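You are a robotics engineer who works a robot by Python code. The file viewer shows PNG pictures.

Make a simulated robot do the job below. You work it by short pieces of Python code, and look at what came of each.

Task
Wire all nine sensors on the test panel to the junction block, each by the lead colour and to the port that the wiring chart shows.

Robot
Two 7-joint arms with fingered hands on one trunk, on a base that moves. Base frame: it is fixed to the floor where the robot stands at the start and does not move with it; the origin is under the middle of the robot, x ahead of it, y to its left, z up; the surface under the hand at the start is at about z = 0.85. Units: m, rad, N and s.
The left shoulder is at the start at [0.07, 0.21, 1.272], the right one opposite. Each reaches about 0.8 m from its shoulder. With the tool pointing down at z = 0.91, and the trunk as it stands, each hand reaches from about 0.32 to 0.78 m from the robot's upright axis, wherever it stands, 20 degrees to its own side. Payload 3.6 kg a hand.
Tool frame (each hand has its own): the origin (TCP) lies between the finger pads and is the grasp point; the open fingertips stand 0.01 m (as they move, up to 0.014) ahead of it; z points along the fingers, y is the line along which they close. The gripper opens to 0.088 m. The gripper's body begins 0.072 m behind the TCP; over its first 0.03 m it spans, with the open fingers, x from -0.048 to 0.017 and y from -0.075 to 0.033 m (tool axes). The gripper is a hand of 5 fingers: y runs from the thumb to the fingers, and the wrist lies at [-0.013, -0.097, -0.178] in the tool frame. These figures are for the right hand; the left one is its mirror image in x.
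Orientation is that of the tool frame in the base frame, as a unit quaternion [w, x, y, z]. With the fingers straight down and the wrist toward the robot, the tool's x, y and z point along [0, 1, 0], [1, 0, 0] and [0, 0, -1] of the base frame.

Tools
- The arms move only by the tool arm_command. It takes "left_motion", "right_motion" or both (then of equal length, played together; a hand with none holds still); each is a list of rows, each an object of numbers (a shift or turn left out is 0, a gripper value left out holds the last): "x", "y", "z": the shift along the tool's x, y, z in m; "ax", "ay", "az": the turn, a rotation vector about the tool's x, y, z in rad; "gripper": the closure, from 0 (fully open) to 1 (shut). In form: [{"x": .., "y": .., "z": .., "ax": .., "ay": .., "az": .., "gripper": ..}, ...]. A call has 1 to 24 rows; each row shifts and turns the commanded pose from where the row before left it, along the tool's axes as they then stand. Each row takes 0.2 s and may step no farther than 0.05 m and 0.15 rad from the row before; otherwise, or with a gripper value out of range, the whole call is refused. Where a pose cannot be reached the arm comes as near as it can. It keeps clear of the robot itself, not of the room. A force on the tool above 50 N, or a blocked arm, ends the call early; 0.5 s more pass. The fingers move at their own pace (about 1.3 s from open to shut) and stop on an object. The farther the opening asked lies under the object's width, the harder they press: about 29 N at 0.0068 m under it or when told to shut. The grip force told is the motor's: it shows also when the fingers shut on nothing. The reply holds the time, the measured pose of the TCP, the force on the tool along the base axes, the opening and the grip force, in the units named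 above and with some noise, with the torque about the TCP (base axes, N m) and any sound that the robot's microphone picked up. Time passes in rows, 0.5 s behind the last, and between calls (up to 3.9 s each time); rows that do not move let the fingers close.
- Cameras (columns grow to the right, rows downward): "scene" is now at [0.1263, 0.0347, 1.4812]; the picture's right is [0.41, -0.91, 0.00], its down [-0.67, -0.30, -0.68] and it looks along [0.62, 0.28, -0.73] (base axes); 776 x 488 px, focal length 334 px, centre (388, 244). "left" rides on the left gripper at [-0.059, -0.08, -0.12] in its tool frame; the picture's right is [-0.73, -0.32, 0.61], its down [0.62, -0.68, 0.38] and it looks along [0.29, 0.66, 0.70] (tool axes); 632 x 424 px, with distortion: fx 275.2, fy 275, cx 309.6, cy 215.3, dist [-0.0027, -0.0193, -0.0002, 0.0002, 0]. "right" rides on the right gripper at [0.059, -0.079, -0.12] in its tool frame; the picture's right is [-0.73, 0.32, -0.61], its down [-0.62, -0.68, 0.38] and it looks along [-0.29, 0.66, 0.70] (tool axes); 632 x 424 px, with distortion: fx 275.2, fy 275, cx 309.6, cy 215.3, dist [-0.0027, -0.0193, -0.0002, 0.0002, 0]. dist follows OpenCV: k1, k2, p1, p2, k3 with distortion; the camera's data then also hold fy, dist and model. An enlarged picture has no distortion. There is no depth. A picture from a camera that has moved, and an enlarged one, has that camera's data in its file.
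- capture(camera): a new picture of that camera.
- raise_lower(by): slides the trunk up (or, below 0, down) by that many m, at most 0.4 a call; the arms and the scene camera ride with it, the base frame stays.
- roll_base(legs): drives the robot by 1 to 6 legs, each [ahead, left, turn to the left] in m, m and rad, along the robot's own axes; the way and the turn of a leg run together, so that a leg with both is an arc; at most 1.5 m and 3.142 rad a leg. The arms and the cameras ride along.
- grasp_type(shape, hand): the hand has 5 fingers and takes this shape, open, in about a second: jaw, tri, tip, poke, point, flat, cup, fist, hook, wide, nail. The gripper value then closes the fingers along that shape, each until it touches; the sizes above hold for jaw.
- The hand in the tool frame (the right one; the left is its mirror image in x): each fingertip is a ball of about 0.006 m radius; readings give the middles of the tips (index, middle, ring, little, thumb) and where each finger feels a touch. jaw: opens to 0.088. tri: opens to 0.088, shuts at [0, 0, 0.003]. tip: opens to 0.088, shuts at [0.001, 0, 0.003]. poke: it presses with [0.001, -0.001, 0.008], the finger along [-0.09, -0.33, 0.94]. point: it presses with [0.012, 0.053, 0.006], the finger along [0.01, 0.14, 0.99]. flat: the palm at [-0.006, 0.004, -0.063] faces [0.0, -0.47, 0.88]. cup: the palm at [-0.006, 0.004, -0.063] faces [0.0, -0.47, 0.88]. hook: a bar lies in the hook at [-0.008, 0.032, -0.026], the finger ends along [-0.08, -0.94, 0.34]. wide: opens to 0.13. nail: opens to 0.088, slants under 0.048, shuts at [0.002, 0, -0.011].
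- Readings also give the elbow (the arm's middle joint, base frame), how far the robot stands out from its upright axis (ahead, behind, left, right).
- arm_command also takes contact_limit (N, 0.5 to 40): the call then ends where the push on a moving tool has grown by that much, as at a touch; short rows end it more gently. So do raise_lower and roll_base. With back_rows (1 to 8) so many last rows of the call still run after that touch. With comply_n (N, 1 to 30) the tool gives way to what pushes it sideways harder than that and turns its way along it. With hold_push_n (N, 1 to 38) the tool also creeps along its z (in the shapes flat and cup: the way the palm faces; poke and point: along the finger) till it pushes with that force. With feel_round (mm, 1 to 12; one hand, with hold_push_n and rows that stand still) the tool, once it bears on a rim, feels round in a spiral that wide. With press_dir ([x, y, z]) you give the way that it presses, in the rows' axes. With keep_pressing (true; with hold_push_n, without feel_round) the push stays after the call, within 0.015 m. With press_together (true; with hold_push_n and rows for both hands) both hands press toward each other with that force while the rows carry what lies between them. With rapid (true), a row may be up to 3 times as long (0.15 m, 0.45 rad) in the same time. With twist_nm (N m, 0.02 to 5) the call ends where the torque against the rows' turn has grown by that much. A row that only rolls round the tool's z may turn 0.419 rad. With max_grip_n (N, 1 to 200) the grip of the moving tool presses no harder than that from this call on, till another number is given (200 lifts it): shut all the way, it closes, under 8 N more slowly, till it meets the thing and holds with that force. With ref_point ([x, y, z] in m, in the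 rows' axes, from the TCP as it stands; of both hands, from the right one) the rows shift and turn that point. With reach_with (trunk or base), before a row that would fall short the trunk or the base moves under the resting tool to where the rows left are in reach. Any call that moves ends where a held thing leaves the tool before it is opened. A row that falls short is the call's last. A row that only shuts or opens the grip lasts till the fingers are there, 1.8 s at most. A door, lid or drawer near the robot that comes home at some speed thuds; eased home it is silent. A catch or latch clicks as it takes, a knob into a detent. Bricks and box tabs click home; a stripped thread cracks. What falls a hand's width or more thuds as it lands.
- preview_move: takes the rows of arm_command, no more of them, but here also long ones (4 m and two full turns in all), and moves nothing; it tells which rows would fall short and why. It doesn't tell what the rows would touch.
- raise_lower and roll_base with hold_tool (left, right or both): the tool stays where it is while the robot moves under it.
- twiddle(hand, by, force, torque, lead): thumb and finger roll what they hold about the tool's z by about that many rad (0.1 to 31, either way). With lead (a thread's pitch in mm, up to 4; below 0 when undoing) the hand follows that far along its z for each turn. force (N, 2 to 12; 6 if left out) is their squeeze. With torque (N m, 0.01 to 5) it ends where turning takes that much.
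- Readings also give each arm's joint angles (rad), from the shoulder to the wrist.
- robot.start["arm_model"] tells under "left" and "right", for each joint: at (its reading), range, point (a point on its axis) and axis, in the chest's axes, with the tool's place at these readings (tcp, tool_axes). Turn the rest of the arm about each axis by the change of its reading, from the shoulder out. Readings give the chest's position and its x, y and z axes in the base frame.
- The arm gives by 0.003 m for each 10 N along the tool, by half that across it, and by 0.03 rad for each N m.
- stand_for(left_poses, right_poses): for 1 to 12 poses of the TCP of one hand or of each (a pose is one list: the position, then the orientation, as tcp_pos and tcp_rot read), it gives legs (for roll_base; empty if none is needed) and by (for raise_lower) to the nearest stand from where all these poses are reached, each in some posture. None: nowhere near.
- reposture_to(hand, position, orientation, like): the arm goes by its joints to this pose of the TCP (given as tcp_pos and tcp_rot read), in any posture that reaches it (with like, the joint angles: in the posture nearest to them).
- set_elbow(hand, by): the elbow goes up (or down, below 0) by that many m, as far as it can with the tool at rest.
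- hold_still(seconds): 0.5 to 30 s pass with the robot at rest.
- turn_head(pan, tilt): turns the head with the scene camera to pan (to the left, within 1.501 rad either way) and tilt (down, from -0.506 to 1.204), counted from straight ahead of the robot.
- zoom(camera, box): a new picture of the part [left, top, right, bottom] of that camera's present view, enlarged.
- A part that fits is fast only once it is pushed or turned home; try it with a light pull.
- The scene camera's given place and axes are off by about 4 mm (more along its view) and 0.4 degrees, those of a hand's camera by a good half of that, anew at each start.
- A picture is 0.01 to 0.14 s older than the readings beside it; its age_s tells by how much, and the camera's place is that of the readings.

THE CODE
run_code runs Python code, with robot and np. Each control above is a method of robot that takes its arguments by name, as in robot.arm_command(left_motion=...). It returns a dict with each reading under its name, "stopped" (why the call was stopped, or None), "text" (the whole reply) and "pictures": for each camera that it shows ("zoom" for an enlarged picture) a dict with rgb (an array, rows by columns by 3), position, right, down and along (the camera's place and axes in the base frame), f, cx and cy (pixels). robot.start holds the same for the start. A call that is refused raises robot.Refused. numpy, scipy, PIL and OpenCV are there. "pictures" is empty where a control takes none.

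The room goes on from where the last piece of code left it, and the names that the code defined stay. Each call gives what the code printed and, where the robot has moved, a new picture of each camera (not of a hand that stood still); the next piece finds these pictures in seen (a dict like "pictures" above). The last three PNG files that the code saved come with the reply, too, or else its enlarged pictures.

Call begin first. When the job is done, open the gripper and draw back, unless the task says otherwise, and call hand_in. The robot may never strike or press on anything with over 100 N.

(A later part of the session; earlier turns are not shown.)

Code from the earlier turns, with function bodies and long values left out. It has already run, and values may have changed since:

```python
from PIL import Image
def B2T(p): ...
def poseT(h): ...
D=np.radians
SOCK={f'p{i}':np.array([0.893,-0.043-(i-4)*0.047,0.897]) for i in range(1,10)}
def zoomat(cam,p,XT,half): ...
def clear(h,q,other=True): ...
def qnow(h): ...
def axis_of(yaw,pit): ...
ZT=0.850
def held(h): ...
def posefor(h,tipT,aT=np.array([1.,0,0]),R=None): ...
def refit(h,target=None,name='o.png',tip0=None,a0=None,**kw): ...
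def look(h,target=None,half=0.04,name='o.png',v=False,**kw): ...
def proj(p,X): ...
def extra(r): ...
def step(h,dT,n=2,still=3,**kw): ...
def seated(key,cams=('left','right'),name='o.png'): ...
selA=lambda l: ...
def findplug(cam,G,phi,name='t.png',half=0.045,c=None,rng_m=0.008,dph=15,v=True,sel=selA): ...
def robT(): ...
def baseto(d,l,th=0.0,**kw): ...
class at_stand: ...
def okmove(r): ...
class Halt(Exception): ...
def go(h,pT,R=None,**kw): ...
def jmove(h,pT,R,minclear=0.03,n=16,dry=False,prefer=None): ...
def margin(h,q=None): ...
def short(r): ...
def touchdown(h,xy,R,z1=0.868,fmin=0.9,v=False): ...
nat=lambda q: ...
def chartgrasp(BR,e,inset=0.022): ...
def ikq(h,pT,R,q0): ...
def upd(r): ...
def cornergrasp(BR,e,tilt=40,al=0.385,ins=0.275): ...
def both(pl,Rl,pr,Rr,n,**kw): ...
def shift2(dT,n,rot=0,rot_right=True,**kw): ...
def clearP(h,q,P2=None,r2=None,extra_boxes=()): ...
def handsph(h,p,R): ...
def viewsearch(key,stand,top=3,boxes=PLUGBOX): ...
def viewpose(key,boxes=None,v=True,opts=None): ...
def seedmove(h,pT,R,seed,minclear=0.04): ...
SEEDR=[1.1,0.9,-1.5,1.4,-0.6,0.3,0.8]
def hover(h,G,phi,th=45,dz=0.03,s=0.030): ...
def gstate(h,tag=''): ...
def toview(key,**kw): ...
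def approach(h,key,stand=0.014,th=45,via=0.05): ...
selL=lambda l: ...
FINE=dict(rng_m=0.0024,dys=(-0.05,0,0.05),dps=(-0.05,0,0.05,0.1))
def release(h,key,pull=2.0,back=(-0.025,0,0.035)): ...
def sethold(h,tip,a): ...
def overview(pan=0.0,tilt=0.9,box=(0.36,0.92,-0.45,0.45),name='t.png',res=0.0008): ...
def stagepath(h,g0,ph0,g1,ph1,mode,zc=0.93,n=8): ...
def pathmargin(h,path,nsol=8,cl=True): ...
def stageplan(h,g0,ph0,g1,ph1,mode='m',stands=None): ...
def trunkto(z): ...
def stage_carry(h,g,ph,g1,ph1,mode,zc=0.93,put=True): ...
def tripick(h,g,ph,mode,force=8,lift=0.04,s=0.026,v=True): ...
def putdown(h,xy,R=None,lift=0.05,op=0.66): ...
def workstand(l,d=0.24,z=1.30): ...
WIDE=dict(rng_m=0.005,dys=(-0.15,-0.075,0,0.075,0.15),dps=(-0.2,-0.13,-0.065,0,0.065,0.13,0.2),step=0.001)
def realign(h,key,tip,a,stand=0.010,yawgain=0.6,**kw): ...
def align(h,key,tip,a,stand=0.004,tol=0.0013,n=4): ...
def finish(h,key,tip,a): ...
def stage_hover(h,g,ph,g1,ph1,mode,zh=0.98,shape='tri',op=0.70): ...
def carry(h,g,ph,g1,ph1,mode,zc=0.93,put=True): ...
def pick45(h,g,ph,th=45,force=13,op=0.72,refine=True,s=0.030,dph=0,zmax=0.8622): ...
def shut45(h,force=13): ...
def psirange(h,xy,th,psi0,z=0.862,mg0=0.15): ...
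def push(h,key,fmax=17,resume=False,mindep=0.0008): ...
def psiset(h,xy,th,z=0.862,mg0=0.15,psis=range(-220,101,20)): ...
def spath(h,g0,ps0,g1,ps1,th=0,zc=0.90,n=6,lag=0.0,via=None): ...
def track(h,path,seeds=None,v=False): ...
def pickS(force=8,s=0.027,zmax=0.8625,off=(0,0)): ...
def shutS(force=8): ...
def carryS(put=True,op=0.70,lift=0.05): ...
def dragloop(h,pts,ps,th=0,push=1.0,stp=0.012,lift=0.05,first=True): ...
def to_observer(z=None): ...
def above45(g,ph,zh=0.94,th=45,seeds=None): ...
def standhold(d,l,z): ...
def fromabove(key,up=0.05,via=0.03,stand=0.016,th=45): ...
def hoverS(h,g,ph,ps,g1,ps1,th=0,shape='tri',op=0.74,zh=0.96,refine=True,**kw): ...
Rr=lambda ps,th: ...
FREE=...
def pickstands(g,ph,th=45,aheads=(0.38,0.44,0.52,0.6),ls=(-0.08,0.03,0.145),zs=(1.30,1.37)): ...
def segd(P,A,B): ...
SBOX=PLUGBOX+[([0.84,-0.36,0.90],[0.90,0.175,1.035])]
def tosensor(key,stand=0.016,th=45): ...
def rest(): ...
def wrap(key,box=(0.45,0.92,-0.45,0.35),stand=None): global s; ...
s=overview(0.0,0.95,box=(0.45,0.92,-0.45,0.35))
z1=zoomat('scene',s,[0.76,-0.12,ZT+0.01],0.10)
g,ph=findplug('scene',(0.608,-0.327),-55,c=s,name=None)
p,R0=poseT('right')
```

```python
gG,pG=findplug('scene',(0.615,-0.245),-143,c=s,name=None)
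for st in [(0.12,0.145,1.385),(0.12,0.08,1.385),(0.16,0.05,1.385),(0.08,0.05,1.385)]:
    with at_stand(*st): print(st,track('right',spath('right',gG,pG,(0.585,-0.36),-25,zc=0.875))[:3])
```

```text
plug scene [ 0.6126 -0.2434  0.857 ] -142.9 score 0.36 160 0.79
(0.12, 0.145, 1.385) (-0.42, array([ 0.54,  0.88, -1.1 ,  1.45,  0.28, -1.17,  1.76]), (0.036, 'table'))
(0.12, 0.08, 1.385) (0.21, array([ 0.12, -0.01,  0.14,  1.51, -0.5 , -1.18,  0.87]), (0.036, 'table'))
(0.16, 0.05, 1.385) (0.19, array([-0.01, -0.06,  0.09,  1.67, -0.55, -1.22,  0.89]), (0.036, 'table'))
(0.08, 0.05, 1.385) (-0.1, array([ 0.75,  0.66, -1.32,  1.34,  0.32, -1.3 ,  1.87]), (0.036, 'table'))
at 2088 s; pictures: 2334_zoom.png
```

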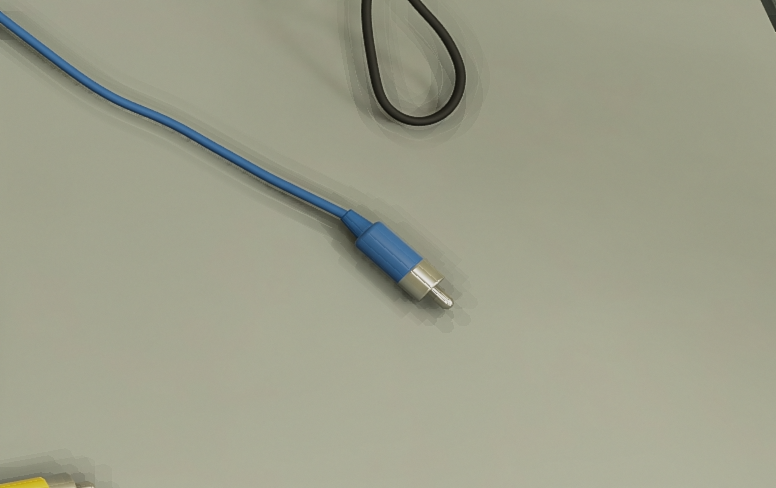

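```python
baseto(0.12,0.08)
hoverS('right',gG,pG,pG,(0.585,-0.36),-25,op=0.76,shape='tri',zc=0.875)
pickS(s=0.027);carryS(lift=0.04)
upd(robot.hold_still(seconds=0.5));p,R=poseT('right');go('right',[0.56,-0.39,0.97],Rr(-25,35))
s=overview(0.0,0.95,box=(0.45,0.92,-0.45,0.35))
```

```text
base [0.1204 0.0782 0.011 ] None {}
plan False 0.22 [ 0.11 -0.01  0.15  1.54 -0.5  -1.19  0.85] (0.036, 'table')
seedmove right [ 0.15 -0.14  0.27  1.74 -0.56 -1.32  0.63] 0.0 0.1 (0.13, 'sens')
  -> [ 0.12 -0.01  0.15  1.75 -0.47 -1.39  0.75] None
[ 0.1  -0.01  0.16  1.56 -0.5  -1.19  0.85]
plug right [ 0.6142 -0.2424  0.857 ] -142.4 score 0.41 133 0.82
down [ 0.6102 -0.2445  0.8588] [-1.6 -0.3] [None, None, None, None, [0.0024, -0.0205, 0.0104]]
shut z 0.8602 w 0.0101 g 8.1 tips [0.0073, 0.0099, 0.0034] [0.0, -0.011, 0.0023] touch [0.0073, 0.008, 0.0065] [0.0002, -0.0062, 0.0024]
lift z 0.8711 w 0.01 g 7.9 tips [0.0073, 0.0099, 0.0034] [0.0, -0.011, 0.0023] touch [0.0069, 0.0063, 0.0036] [0.0001, -0.0082, 0.0023]
carried [ 0.48  0.77 -0.47  0.66  1.7  -1.19 -1.81] 0.0093
put at [ 0.585 -0.361  0.859]
at 2127 s; pictures: scene, right, left, t.png
```

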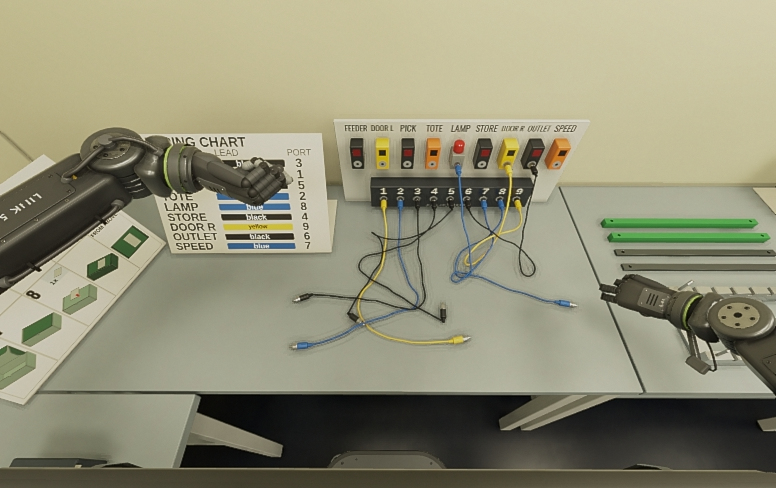

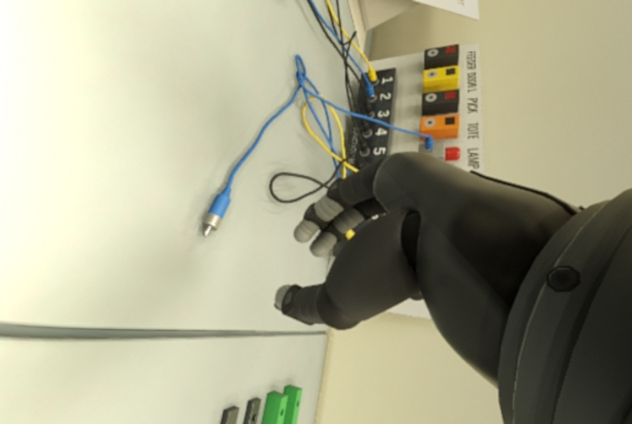

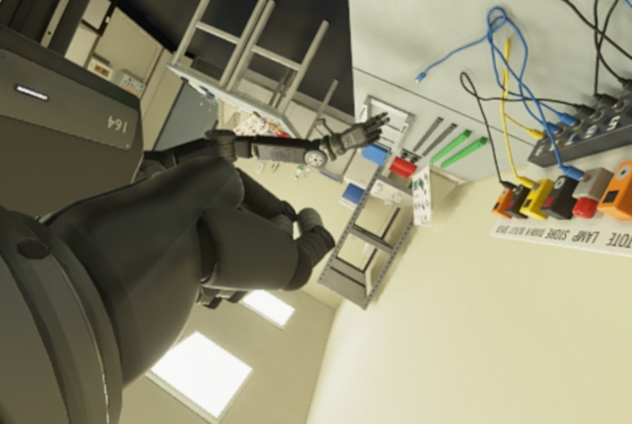

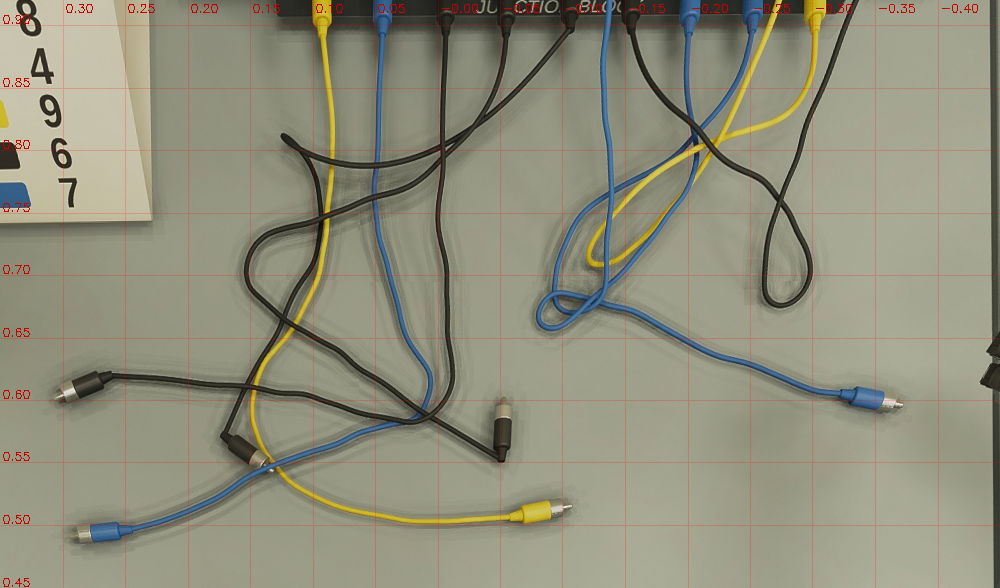

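```python
gG,pG=findplug('scene',(0.60,-0.342),-103,c=s,name=None)
ps_=pickstands(gG,pG,ls=(-0.03,0.03,0.08),zs=(1.385,));print(ps_)
baseto(*ps_[0][1][:2])
above45(gG,pG,zh=0.92,seeds=[SEEDR,[0.3,0.2,-0.8,1.5,-0.6,-0.9,0.2]]);pick45('right',gG,pG);print(qnow('right').round(2))
```

```text
plug scene [ 0.6001 -0.3411  0.857 ] -102.8 score 0.41 158 0.75
[(0.44, (0.22, 0.08, 1.385), (0.024, 'table')), (0.44, (0.08, 0.08, 1.385), (0.024, 'table'))]
base [0.2207 0.078  0.003 ] None {}
pick plan 0.4 [-0.25  0.1   0.16  1.82 -0.7  -1.01  0.07] (0.024, 'table')
[-0.24  0.01  0.24  1.82 -0.71 -0.94 -0.02] (0.083, 'table')
plug right [ 0.6015 -0.339   0.857 ] -100.7 score 0.55 162 0.77
down [ 0.6033 -0.3357  0.858 ] [1.4 1.2] [[0.0017, 0.0196, 0.0095], [0.0015, -0.0222, 0.0096]]
shut z 0.8604 w 0.0076 g 13.3 tips [0.0012, 0.009, 0.0039] [0.0001, -0.011, 0.0016] touch [0.0006, 0.0066, 0.0043] [0.0002, -0.0068, 0.0022]
lift z 0.8687 w 0.0103 g 6.4 tips [0.0011, 0.0096, 0.0029] [0.0006, -0.012, 0.0018] touch [0.0012, 0.0061, 0.0029] [0.0013, -0.007, 0.0016]
[-0.25  0.21  0.02  1.63 -0.75 -0.95  0.33]
at 2148 s; pictures: scene, right, left, t.png
```

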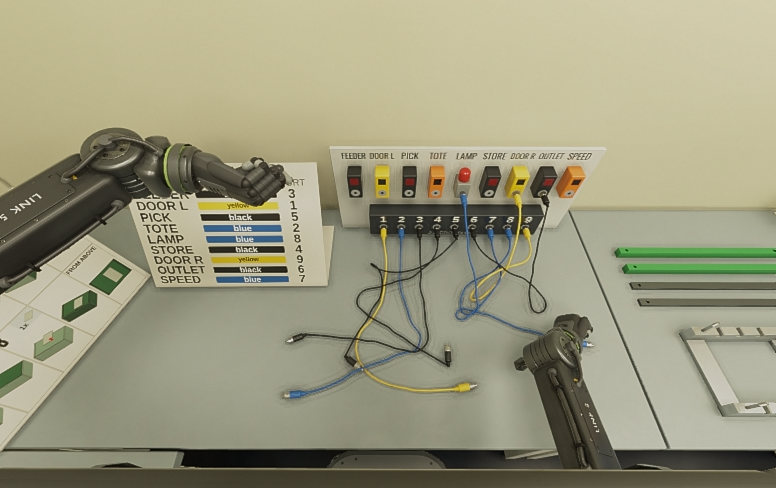

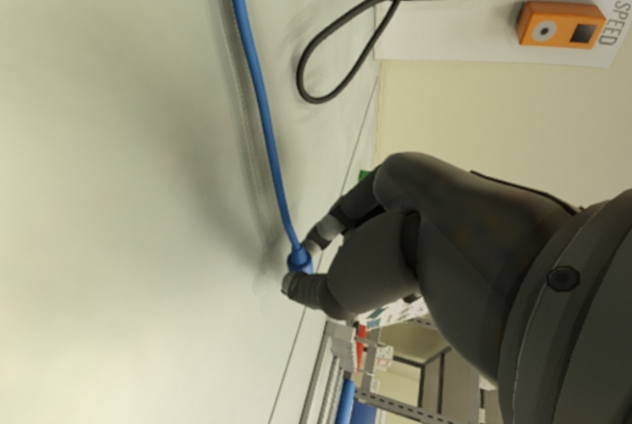

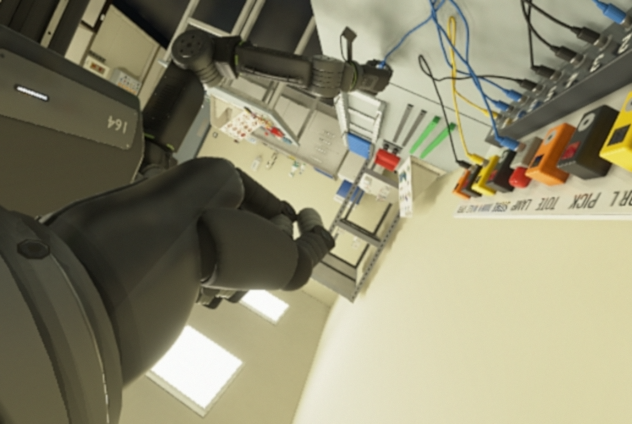

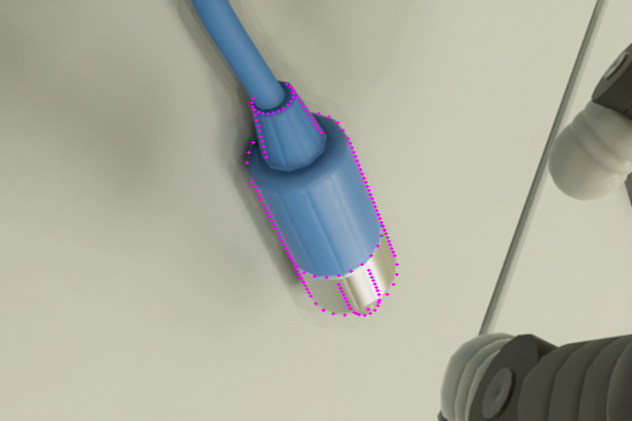

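```python
p,R0=poseT('right');go('right',[p[0],p[1],0.90],R0,step=0.008);go('right',[0.64,-0.33,0.97],Rr(-45,45),step=0.01,astep=0.08)
standhold(0.22,-0.08,1.385)
go('right',[0.70,-0.34,1.04],Rr(0,45),step=0.01,astep=0.07);gstate('right')
r=go('right',[0.81,-0.375,1.05],Rr(0,45),step=0.008,contact_limit=2);gstate('right');print(B2T(r['right_force']).round(1))
tosensor('SPEED');toview('SPEED',boxes=SBOX)
upd(robot.hold_still(seconds=1.0));tip,a=look('right','SPEED',**WIDE)
```

```text
base [ 0.2224 -0.0776  0.007 ] None
 z 1.0393 w 0.0078 g 6.0 tips [0.0007, 0.0102, 0.0036] [0.0002, -0.011, 0.0021] touch [0.0006, 0.0067, 0.0027] [-0.0002, -0.0059, 0.0028]
 z 1.0513 w 0.008 g 5.6 tips [0.0007, 0.0102, 0.0036] [0.0008, -0.011, 0.0023] touch [0.001, 0.0074, 0.003] [0.0002, -0.0061, 0.0032]
[-1.  -0.2 -0.3]
at SPEED z 1.0254 w 0.008 g 6.2 tips [0.0007, 0.0102, 0.0036] [-0.0003, -0.0114, 0.0019] touch [0.0007, 0.0063, 0.0038] [-0.0002, -0.0065, 0.0029]
[ 0.66  0.81 -0.8   1.28  1.73 -0.66 -1.96] (0.043, 'sens')
view SPEED (0.09, 0.24, 0.07) (480, 180) 120 [ 0.802 -0.252  1.129] [ 0.9  0.1 -1.1  1.  -0.9  0.7 -0.4] 0.49 (0.042, 'box1')
fit s=0.44 yaw,pitch [ 3.3 10.7] 110 0.68 moved [-3.5 -0.8  4.9]
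tip-socket mm [-18.4  -2.7   3.9]
at 2174 s; pictures: scene, right, left, o.png
```

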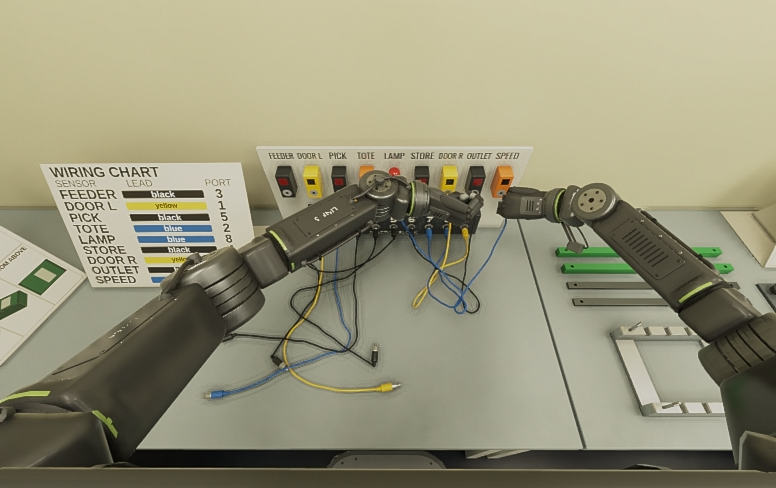

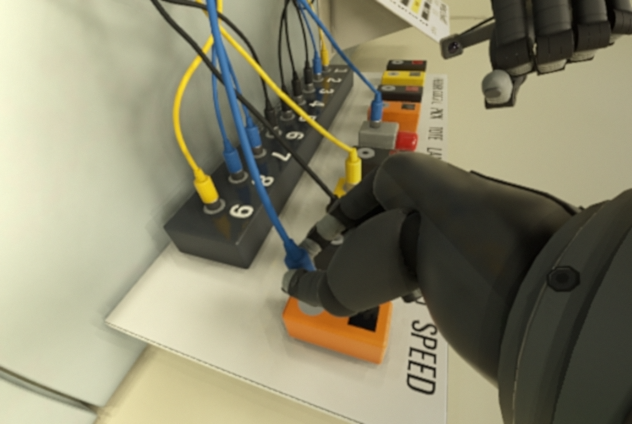

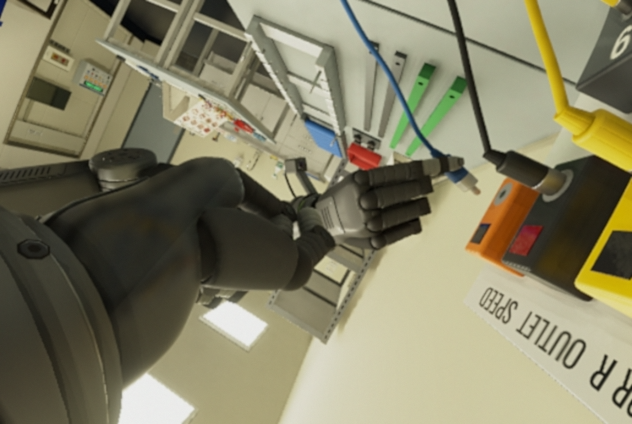

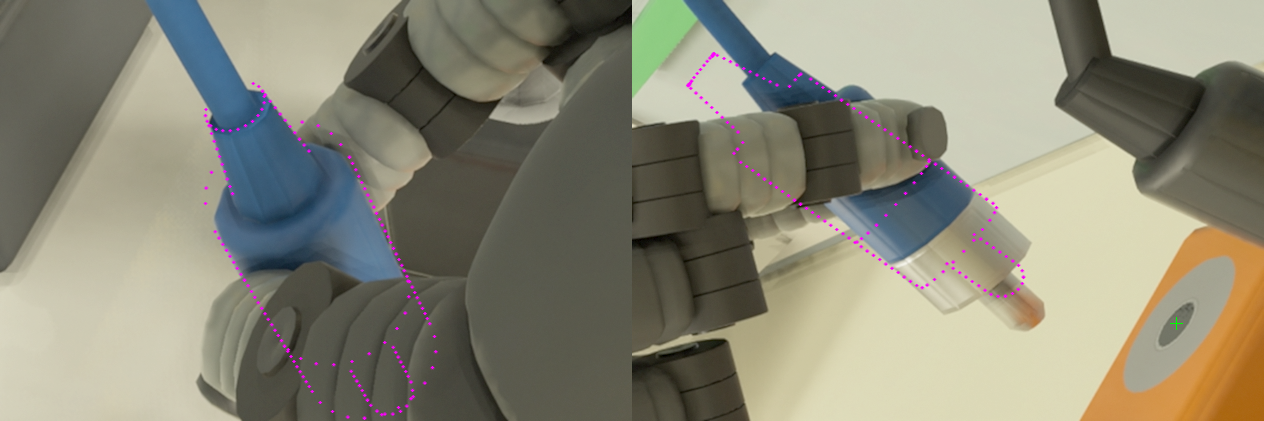

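```python
t0_,a0_=held('right');c_=t0_-a0_*0.03;a1_=axis_of(D(-2),D(17))
tip,a=refit('right','SPEED',tip0=c_+a1_*0.033,a0=a1_,rng_m=0.005,dys=(-0.1,-0.05,0,0.05,0.1),dps=(-0.08,-0.04,0,0.04,0.08),step=0.001)
print(np.round((tip-poseT('right')[0])@a,4))
```

```text
fit s=0.68 yaw,pitch [-3.6 16.7] 160 0.7 moved [ 0. -2. -2.]
tip-socket mm [-13.4  -4.8   6.8]
0.0339
at 2174 s; pictures: o.png
```

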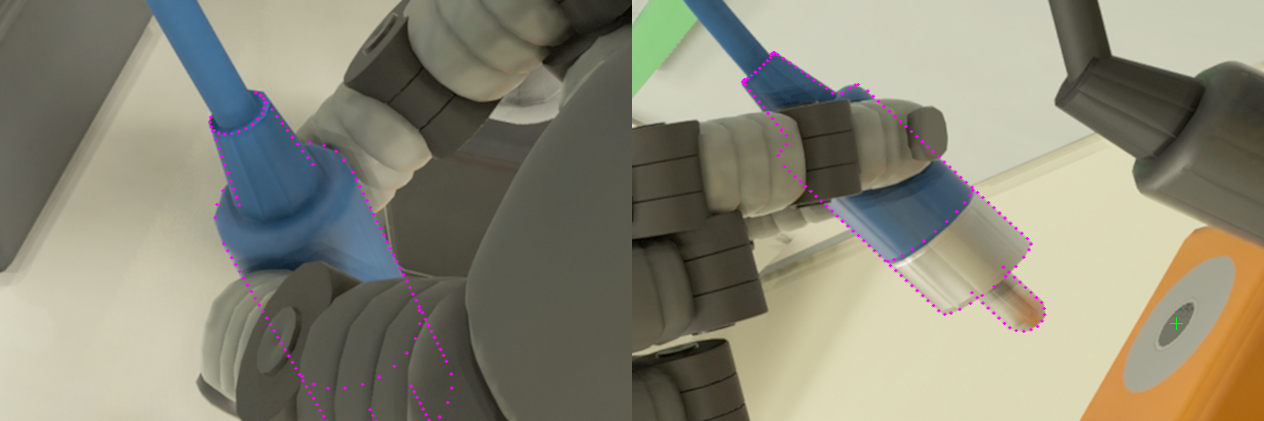

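```python
key='SPEED';X=SOCK[key]
sethold('right',tip,a);p,R=posefor('right',X-[0.005,0,0.001],aT=axis_of(D(-1.5),D(9.5)))
go('right',p,R,step=0.003,astep=0.04,contact_limit=4);upd(robot.hold_still(seconds=0.8));tip,a=look('right',key,**FINE)
for i in range(3):
    want=X-a*0.0035;e=want-tip
    if np.hypot(e[1],e[2])<0.0009 and abs(e[0])<0.002: break
    sethold('right',tip,a);p,R=poseT('right');go('right',p+e*0.8,R,step=0.002,contact_limit=4);upd(robot.hold_still(seconds=0.7));tip,a=look('right',key,**FINE)
sethold('right',tip,a);print(clear('right',qnow('right')))
r,F=step('right',a*0.0065,n=6,contact_limit=2.5);print(F.round(1),r['stopped'])
tip,a=look('right',key,name='o1.png',rng_m=0.004,dys=(-0.06,0,0.06),dps=(-0.06,0,0.06));sethold('right',tip,a)
```

```text
fit s=0.70 yaw,pitch [-2.1  9.6] 159 0.75 moved [-0.2  1.1  1.6]
tip-socket mm [-4.5  0.5  0.4]
fit s=0.70 yaw,pitch [-1.7  9.3] 159 0.64 moved [ 0.1 -0.2 -0.3]
tip-socket mm [-3.4  1.6 -0.5]
fit s=0.64 yaw,pitch [-2.1  9.7] 158 0.66 moved [-0.8 -0.9 -0.7]
tip-socket mm [-3.6  0.1 -0. ]
(0.027, 'sens')
[-2.3  0.4 -0.7] stopped in row 8 (right hand): the force on the tool changed by as much as was asked; the commanded pose now lies on the row's line, as far along as the tool got
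fit s=0.58 yaw,pitch [-1.1  8.4] 160 0.67 moved [ 0.9  1.7 -0.7]
tip-socket mm [3.1 0.6 0. ]
at 2182 s; pictures: scene, right, o.png, o1.png
```

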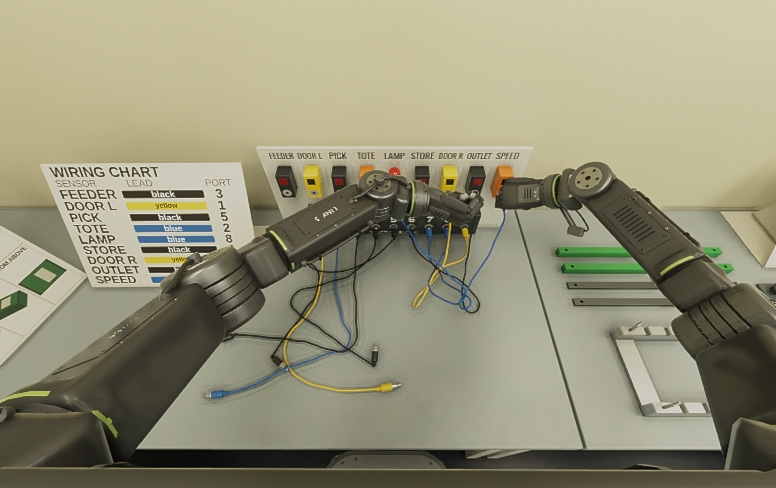

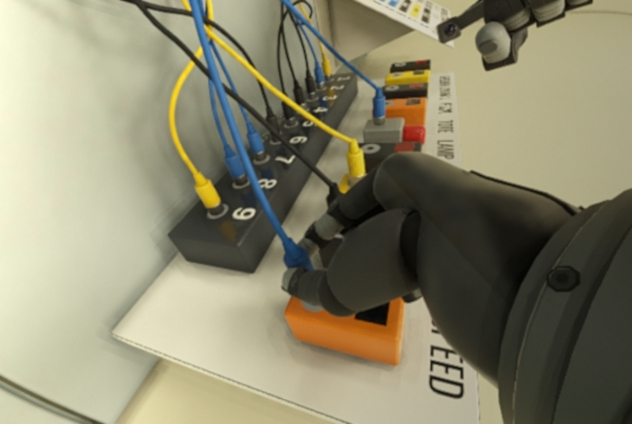

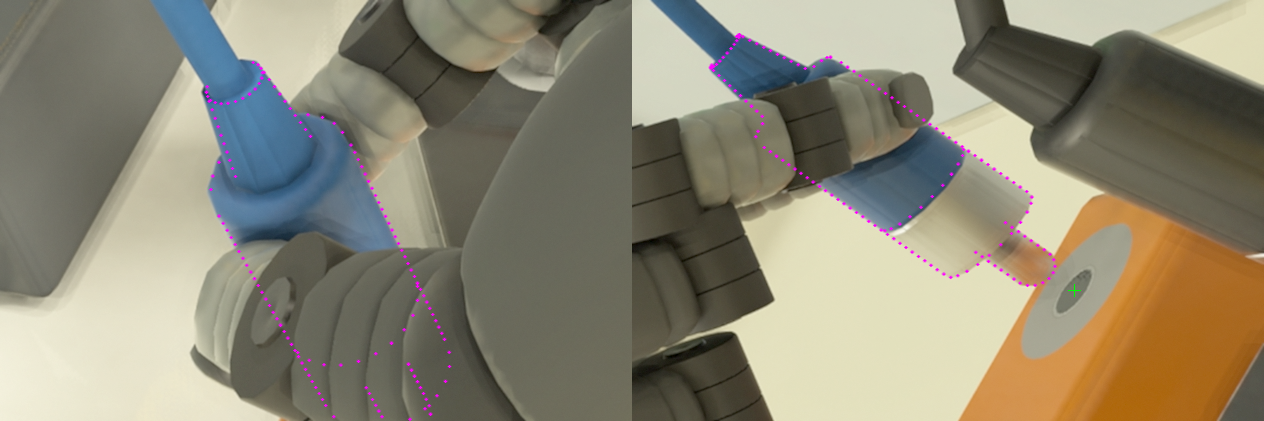

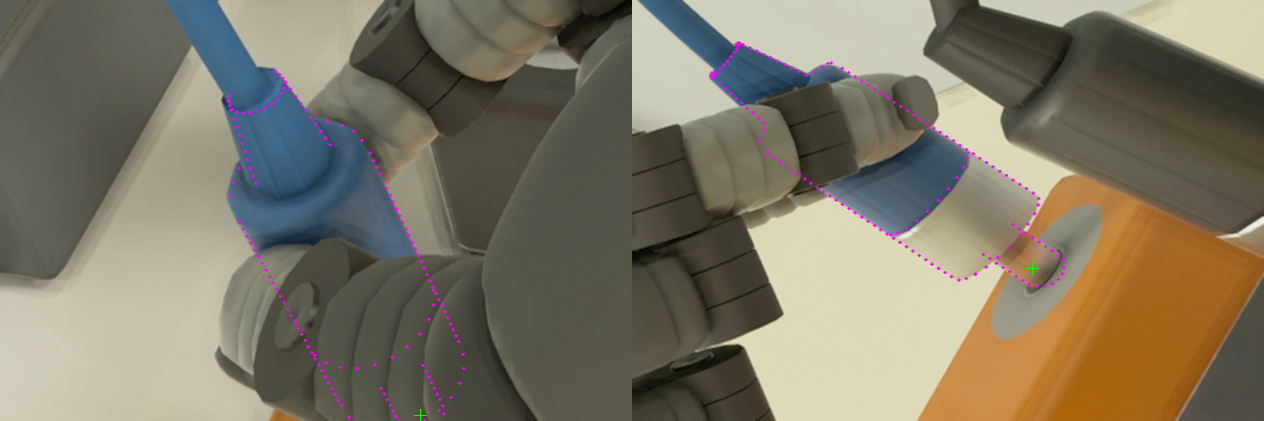

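```python
for i in range(4):
    off=-(tip-a*0.032-X)[1:]
    if np.degrees(np.arcsin(a[2]))<2.5: break
    r,F=step('right',[0.0003,np.clip(off[0],-0.001,0.001),min(off[1],0.003)],n=3,still=3,contact_limit=5);print(F.round(1))
    tip,a=look('right',key,name='o1.png',rng_m=0.004,dys=(-0.06,0,0.06),dps=(-0.12,-0.06,0,0.06));sethold('right',tip,a)
if abs(np.degrees(np.arcsin(a[2])))<4 and tip[0]-X[0]>0.001:
    if push('right',key,resume=True): release('right',key)
```

```text
[-1.7  0.8 -0.6]
fit s=0.60 yaw,pitch [-0.2  1.3] 156 0.69 moved [-1.3 -0.6 -4.4]
tip-socket mm [1.6 0.1 0.6]
fit s=0.53 yaw,pitch [0.6 2.1] 156 0.72 moved [-0.1  0.2  0. ]
tip-socket mm [1.7 0.1 0.6]
fit s=0.53 yaw,pitch [-1.4  1. ] 150 0.69 moved [ 1.2  1.5 -0.5]
tip-socket mm [ 6.1  1.9 -0. ]
push [(1.8, -1.5, 6.0), (2.7, -2.6, 9.9), (3.3, -4.5, 13.2), (4.9, -6.7, 13.2), (6.5, -10.0, 13.0), (11.1, -10.8, 12.9, 'snap')] Flat [ 1.4 -0.6] snap True
pull [[-6.6, 0.6, -0.7], [-1.1, 0.6, -0.8], [2.8, 0.5, -0.8]] None
seated SPEED depth mm [9.9 0.9 0.1] [2.4 0. ] 257 0.72
at 2202 s; pictures: scene, right, o1.png, o2.png
```

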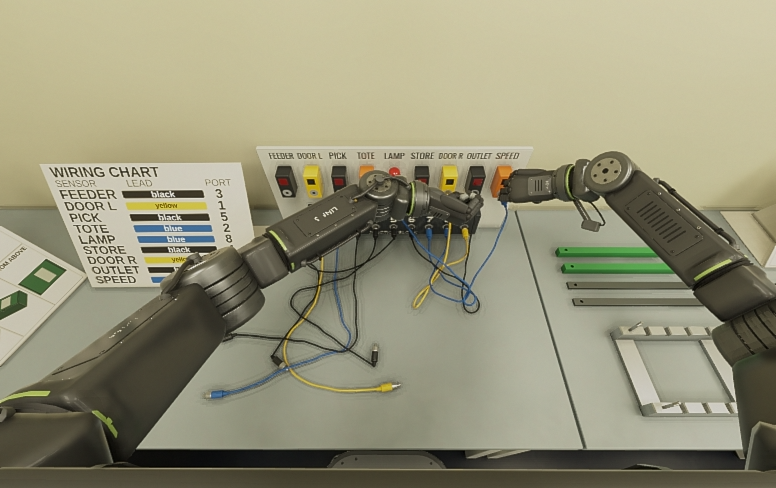

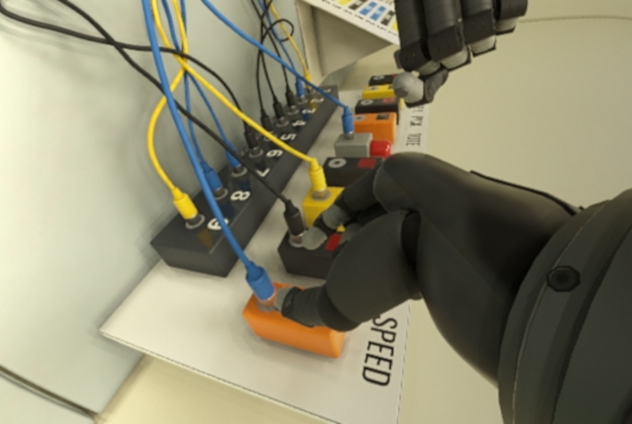

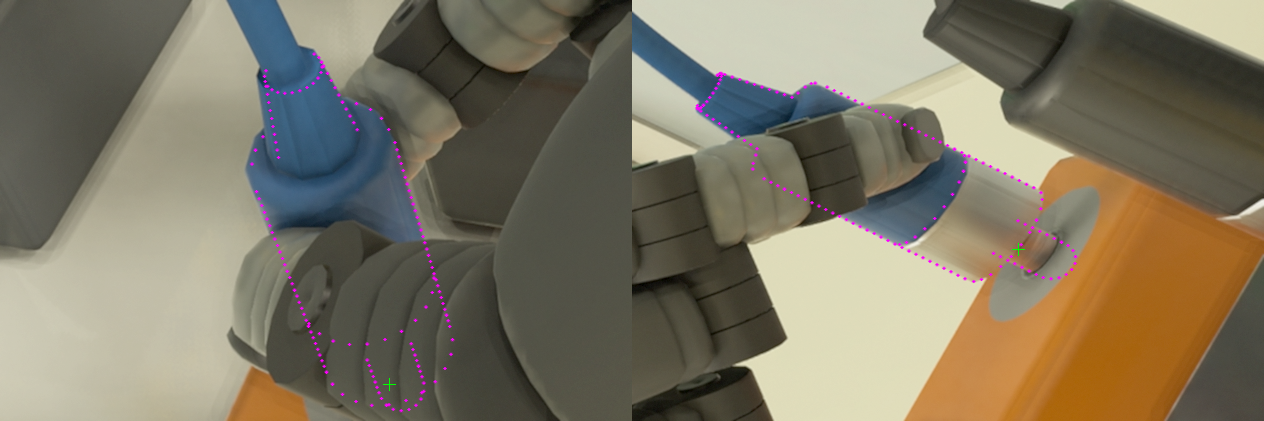

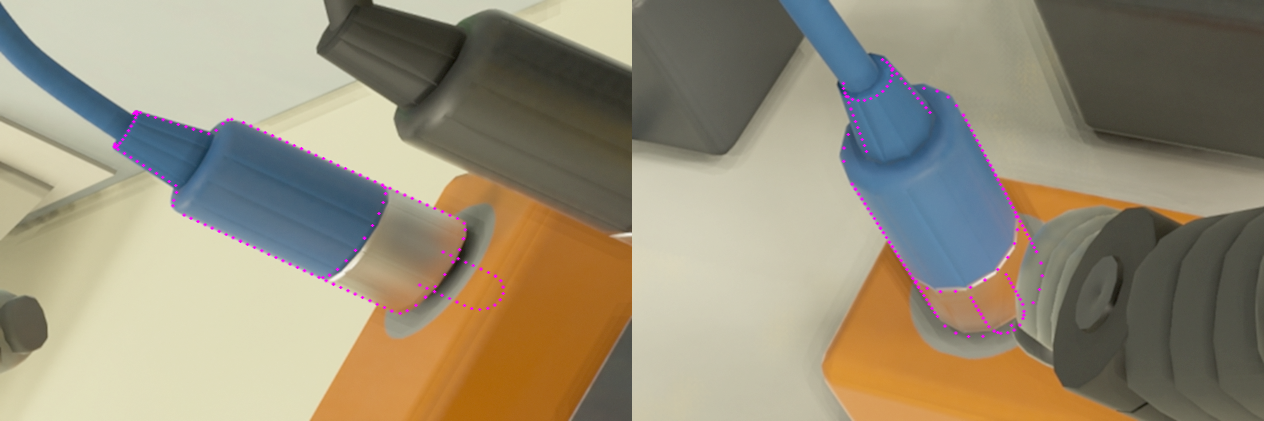

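```python
rest();baseto(0.16,-0.02);s=overview(0.0,0.95,box=(0.42,0.92,-0.42,0.40))
gA,pA=findplug('scene',*FREE['FEEDER'],c=s,name=None)
for st in [(0.16,-0.02,1.385),(0.2,0.0,1.385),(0.2,-0.06,1.385),(0.14,0.04,1.385)]:
    with at_stand(*st): print(st,track('left',spath('left',gA,pA,(0.645,0.255),-20,zc=0.875))[:3])
```

```text
base [ 0.1592 -0.0209  0.007 ] None {}
plug scene [0.6113 0.2793 0.857 ] 112.0 score 0.57 155 0.75
(0.16, -0.02, 1.385) (0.14, array([ 0.43,  0.95, -1.15,  1.74,  0.13, -1.01,  1.54]), (0.036, 'table'))
(0.2, 0.0, 1.385) (0.22, array([ 0.31,  0.97, -1.11,  1.87,  0.04, -1.09,  1.6 ]), (0.036, 'table'))
(0.2, -0.06, 1.385) (0.23, array([ 0.3 ,  1.1 , -1.09,  1.82,  0.08, -0.92,  1.6 ]), (0.036, 'table'))
(0.14, 0.04, 1.385) (0.08, array([ 0.52,  0.8 , -1.21,  1.69,  0.12, -1.13,  1.55]), (0.036, 'table'))
at 2209 s; pictures: scene, right, left, t.png
```

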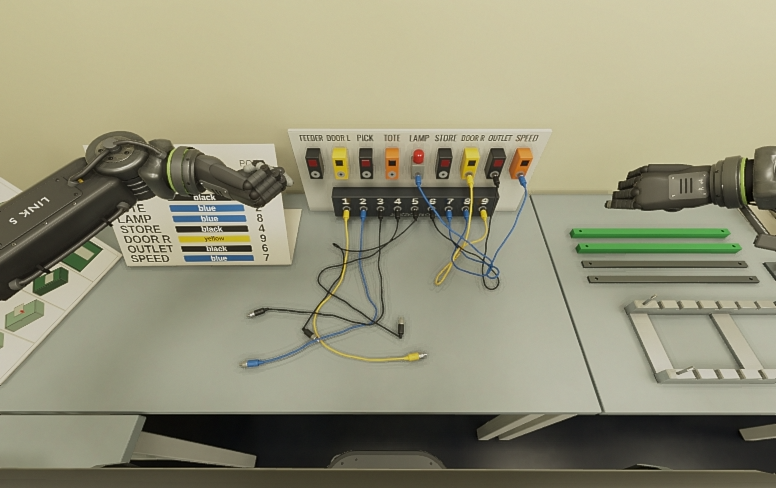

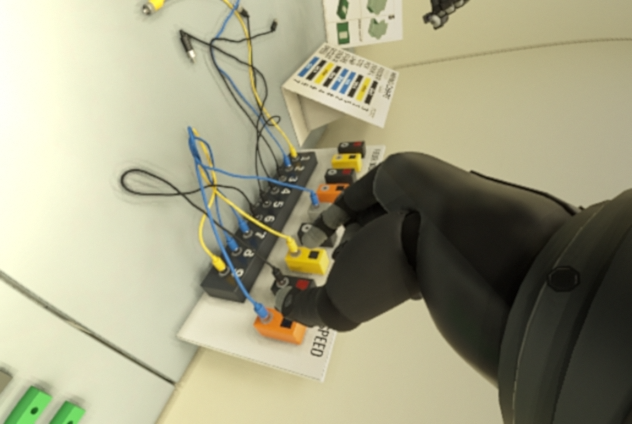

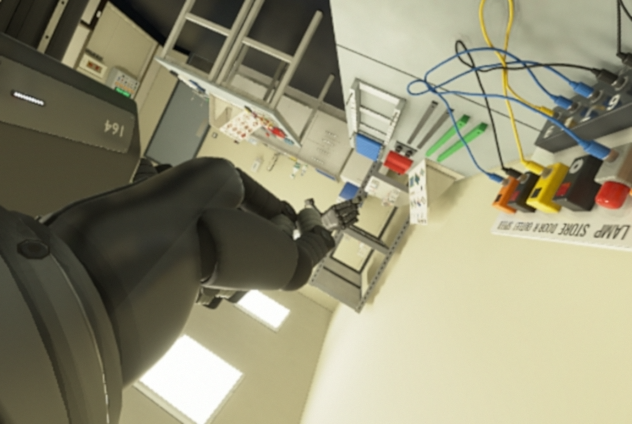

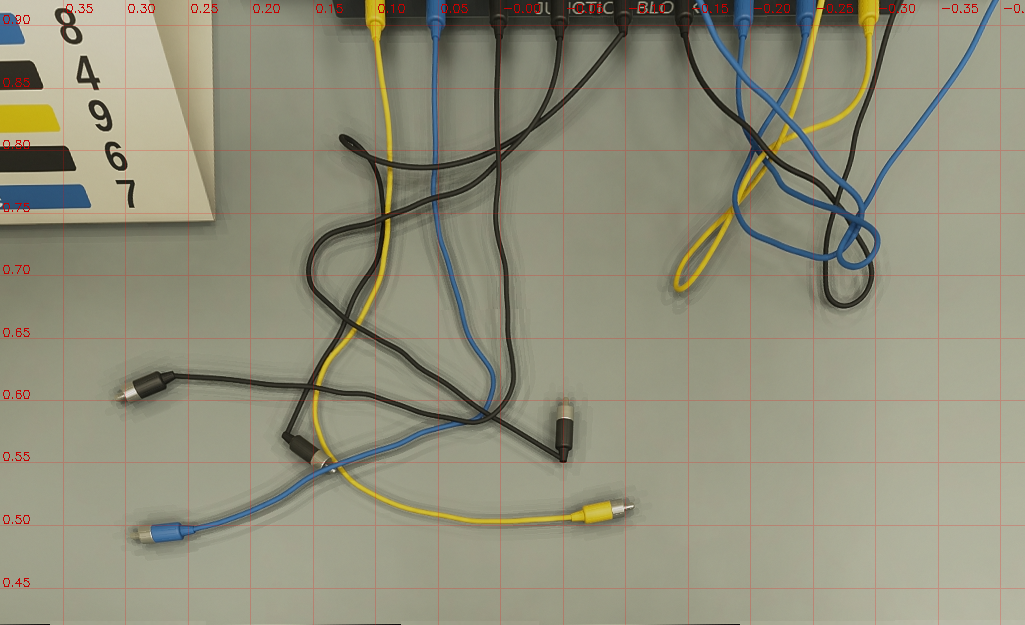

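```python
baseto(0.20,-0.04)
hoverS('left',gA,pA,pA,(0.645,0.25),-20,op=0.76,shape='tri',zc=0.872)
pickS(s=0.027);carryS()
p,R=poseT('left');go('left',p+[-0.03,0.03,0.06],R)
to_observer();baseto(0.22,0.145);s=overview(0.0,0.95,box=(0.42,0.92,-0.3,0.40))
```

```text
base [ 0.1963 -0.0371  0.006 ] None {}
plan False 0.28 [ 0.32  1.05 -1.11  1.84  0.07 -0.99  1.59] (0.036, 'table')
seedmove left [ 0.36  1.18 -1.05  2.05  0.2  -1.1   1.55] 0.0 0.32 (0.113, 'chart')
  -> [ 0.29  1.17 -0.98  2.06  0.19 -1.11  1.52] None
[ 0.26  1.04 -1.04  1.85  0.07 -1.    1.57]
plug left [0.6114 0.2782 0.857 ] 112.0 score 0.41 116 0.76
down [0.6121 0.2809 0.8598] [ 1.8 -0.1] [None, [0.0103, 0.0142, 0.0101], None, None, [-0.0029, -0.0191, 0.0093]]
shut z 0.8596 w 0.0093 g 8.3 tips [-0.0071, 0.0087, 0.0029] [-0.0005, -0.0127, 0.0015] touch [-0.0064, 0.0053, 0.0036] [-0.0009, -0.0107, 0.005]
lift z 0.8703 w 0.0088 g 8.2 tips [-0.0071, 0.0087, 0.0029] [0.0001, -0.0139, 0.0022] touch [-0.0069, 0.0045, 0.0026] [0.0002, -0.0084, 0.0025]
carried [ 1.18  0.67 -2.22  0.92 -0.41  0.98  0.83] 0.0081
put at [0.645 0.251 0.861]
seedmove left [ 0.78  1.2  -0.87  1.86 -0.46  0.97 -0.27] 0.0 0.44 (0.172, 'chart')
  -> [ 0.82  1.22 -0.92  1.87 -0.44  0.96 -0.28] None
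base [0.2217 0.1429 0.007 ] None {}
at 2254 s; pictures: scene, right, left, t.png
```

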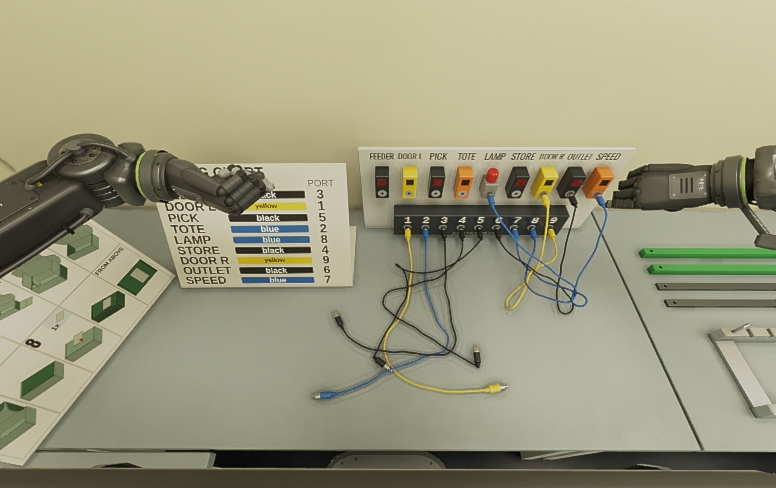

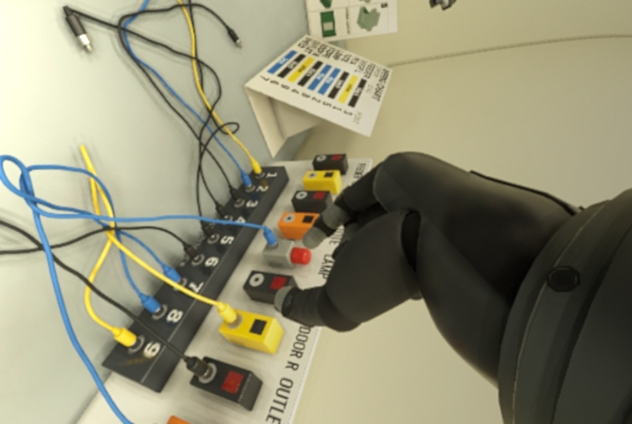

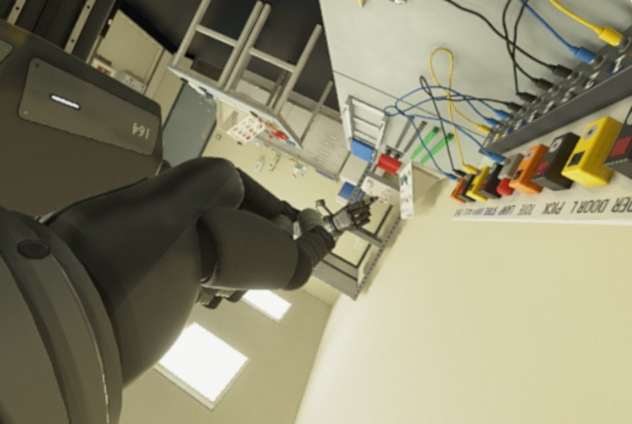

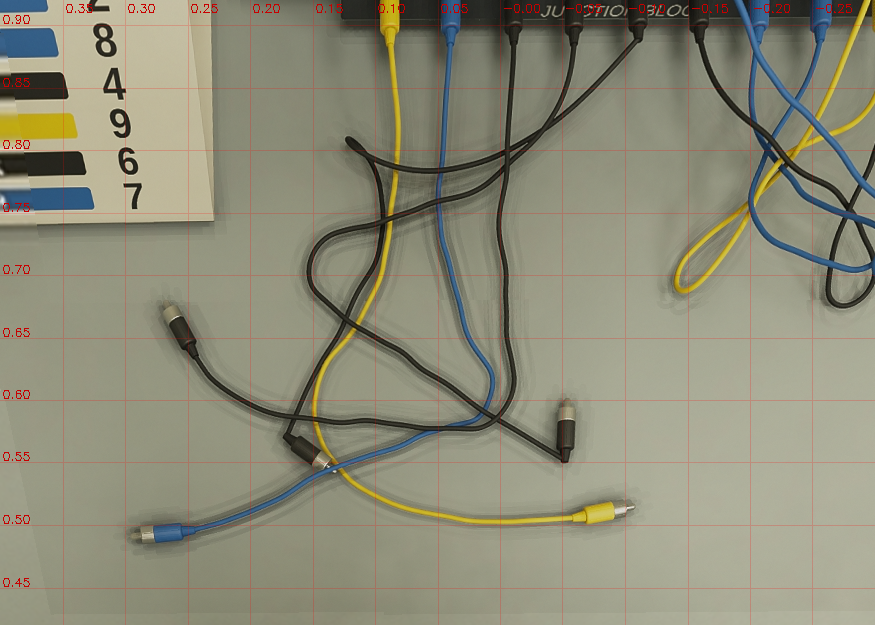

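```python
g,ph=findplug('scene',(0.655,0.255),28,c=s,name=None)
p,R=poseT('right');go('right',[0.62,-0.05,1.12],Rr(10,40))
above45(g,ph,zh=0.92);pick45('right',g,ph)
p,R0=poseT('right');go('right',[p[0],p[1],0.92],R0,step=0.008);go('right',[0.70,0.13,1.03],Rr(0,45),step=0.012,astep=0.07);gstate('right')
tosensor('FEEDER');toview('FEEDER',boxes=SBOX)
upd(robot.hold_still(seconds=1.0));tip,a=look('right','FEEDER',**WIDE)
```

```text
plug scene [0.6526 0.2536 0.857 ] 28.4 score 0.56 155 0.85
pick plan 0.63 [ 0.87  0.33 -1.74  1.48  0.7  -0.21 -0.81] (0.024, 'table')
[ 0.52  0.3  -1.24  1.5   0.96 -0.49 -1.48] (0.086, 'table')
plug right [0.6526 0.2491 0.857 ] 26.4 score 0.46 135 0.65
down [0.651  0.2455 0.8594] [ 0.3 -2.7] [[0.0023, 0.0196, 0.0108], [0.0024, -0.0223, 0.0108]]
shut z 0.8608 w 0.0049 g 5.8 tips [0.0013, 0.0099, 0.0036] [0.0, -0.0099, 0.0029] touch [0.0015, 0.0069, 0.0055] [0.0016, -0.0066, 0.0026]
lift z 0.8707 w 0.0058 g 6.2 tips [0.0004, 0.0099, 0.0038] [0.0, -0.0099, 0.0029] touch [0.0002, 0.0064, 0.0041] [-0.0012, -0.0066, 0.0011]
 z 1.0327 w 0.0055 g 5.9 tips [0.0004, 0.0099, 0.0038] [0.0005, -0.0113, 0.0025] touch [-0.0005, 0.0065, 0.0037] [0.0014, -0.0074, 0.0024]
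at FEEDER z 1.0265 w 0.007 g 6.5 tips [-0.0007, 0.0099, 0.0036] [0.0003, -0.011, 0.002] touch [0.0006, 0.007, 0.0047] [0.0012, -0.0072, 0.0013]
[ 0.69  0.26 -0.87  1.35  0.78 -0.68 -1.17] (0.036, 'chart')
view FEEDER (0.09, 0.24, 0.07) (480, 180) 120 [0.799 0.245 1.129] [ 0.8  0.7 -1.   1.2 -0.6  1.1 -0.5] 0.32 (0.04, 'chart')
fit s=0.38 yaw,pitch [3.  4.2] 105 0.75 moved [ 5.1 -1.1  1.4]
tip-socket mm [-10.4   0.5   1.5]
at 2289 s; pictures: scene, right, left, t.png, o.png
```

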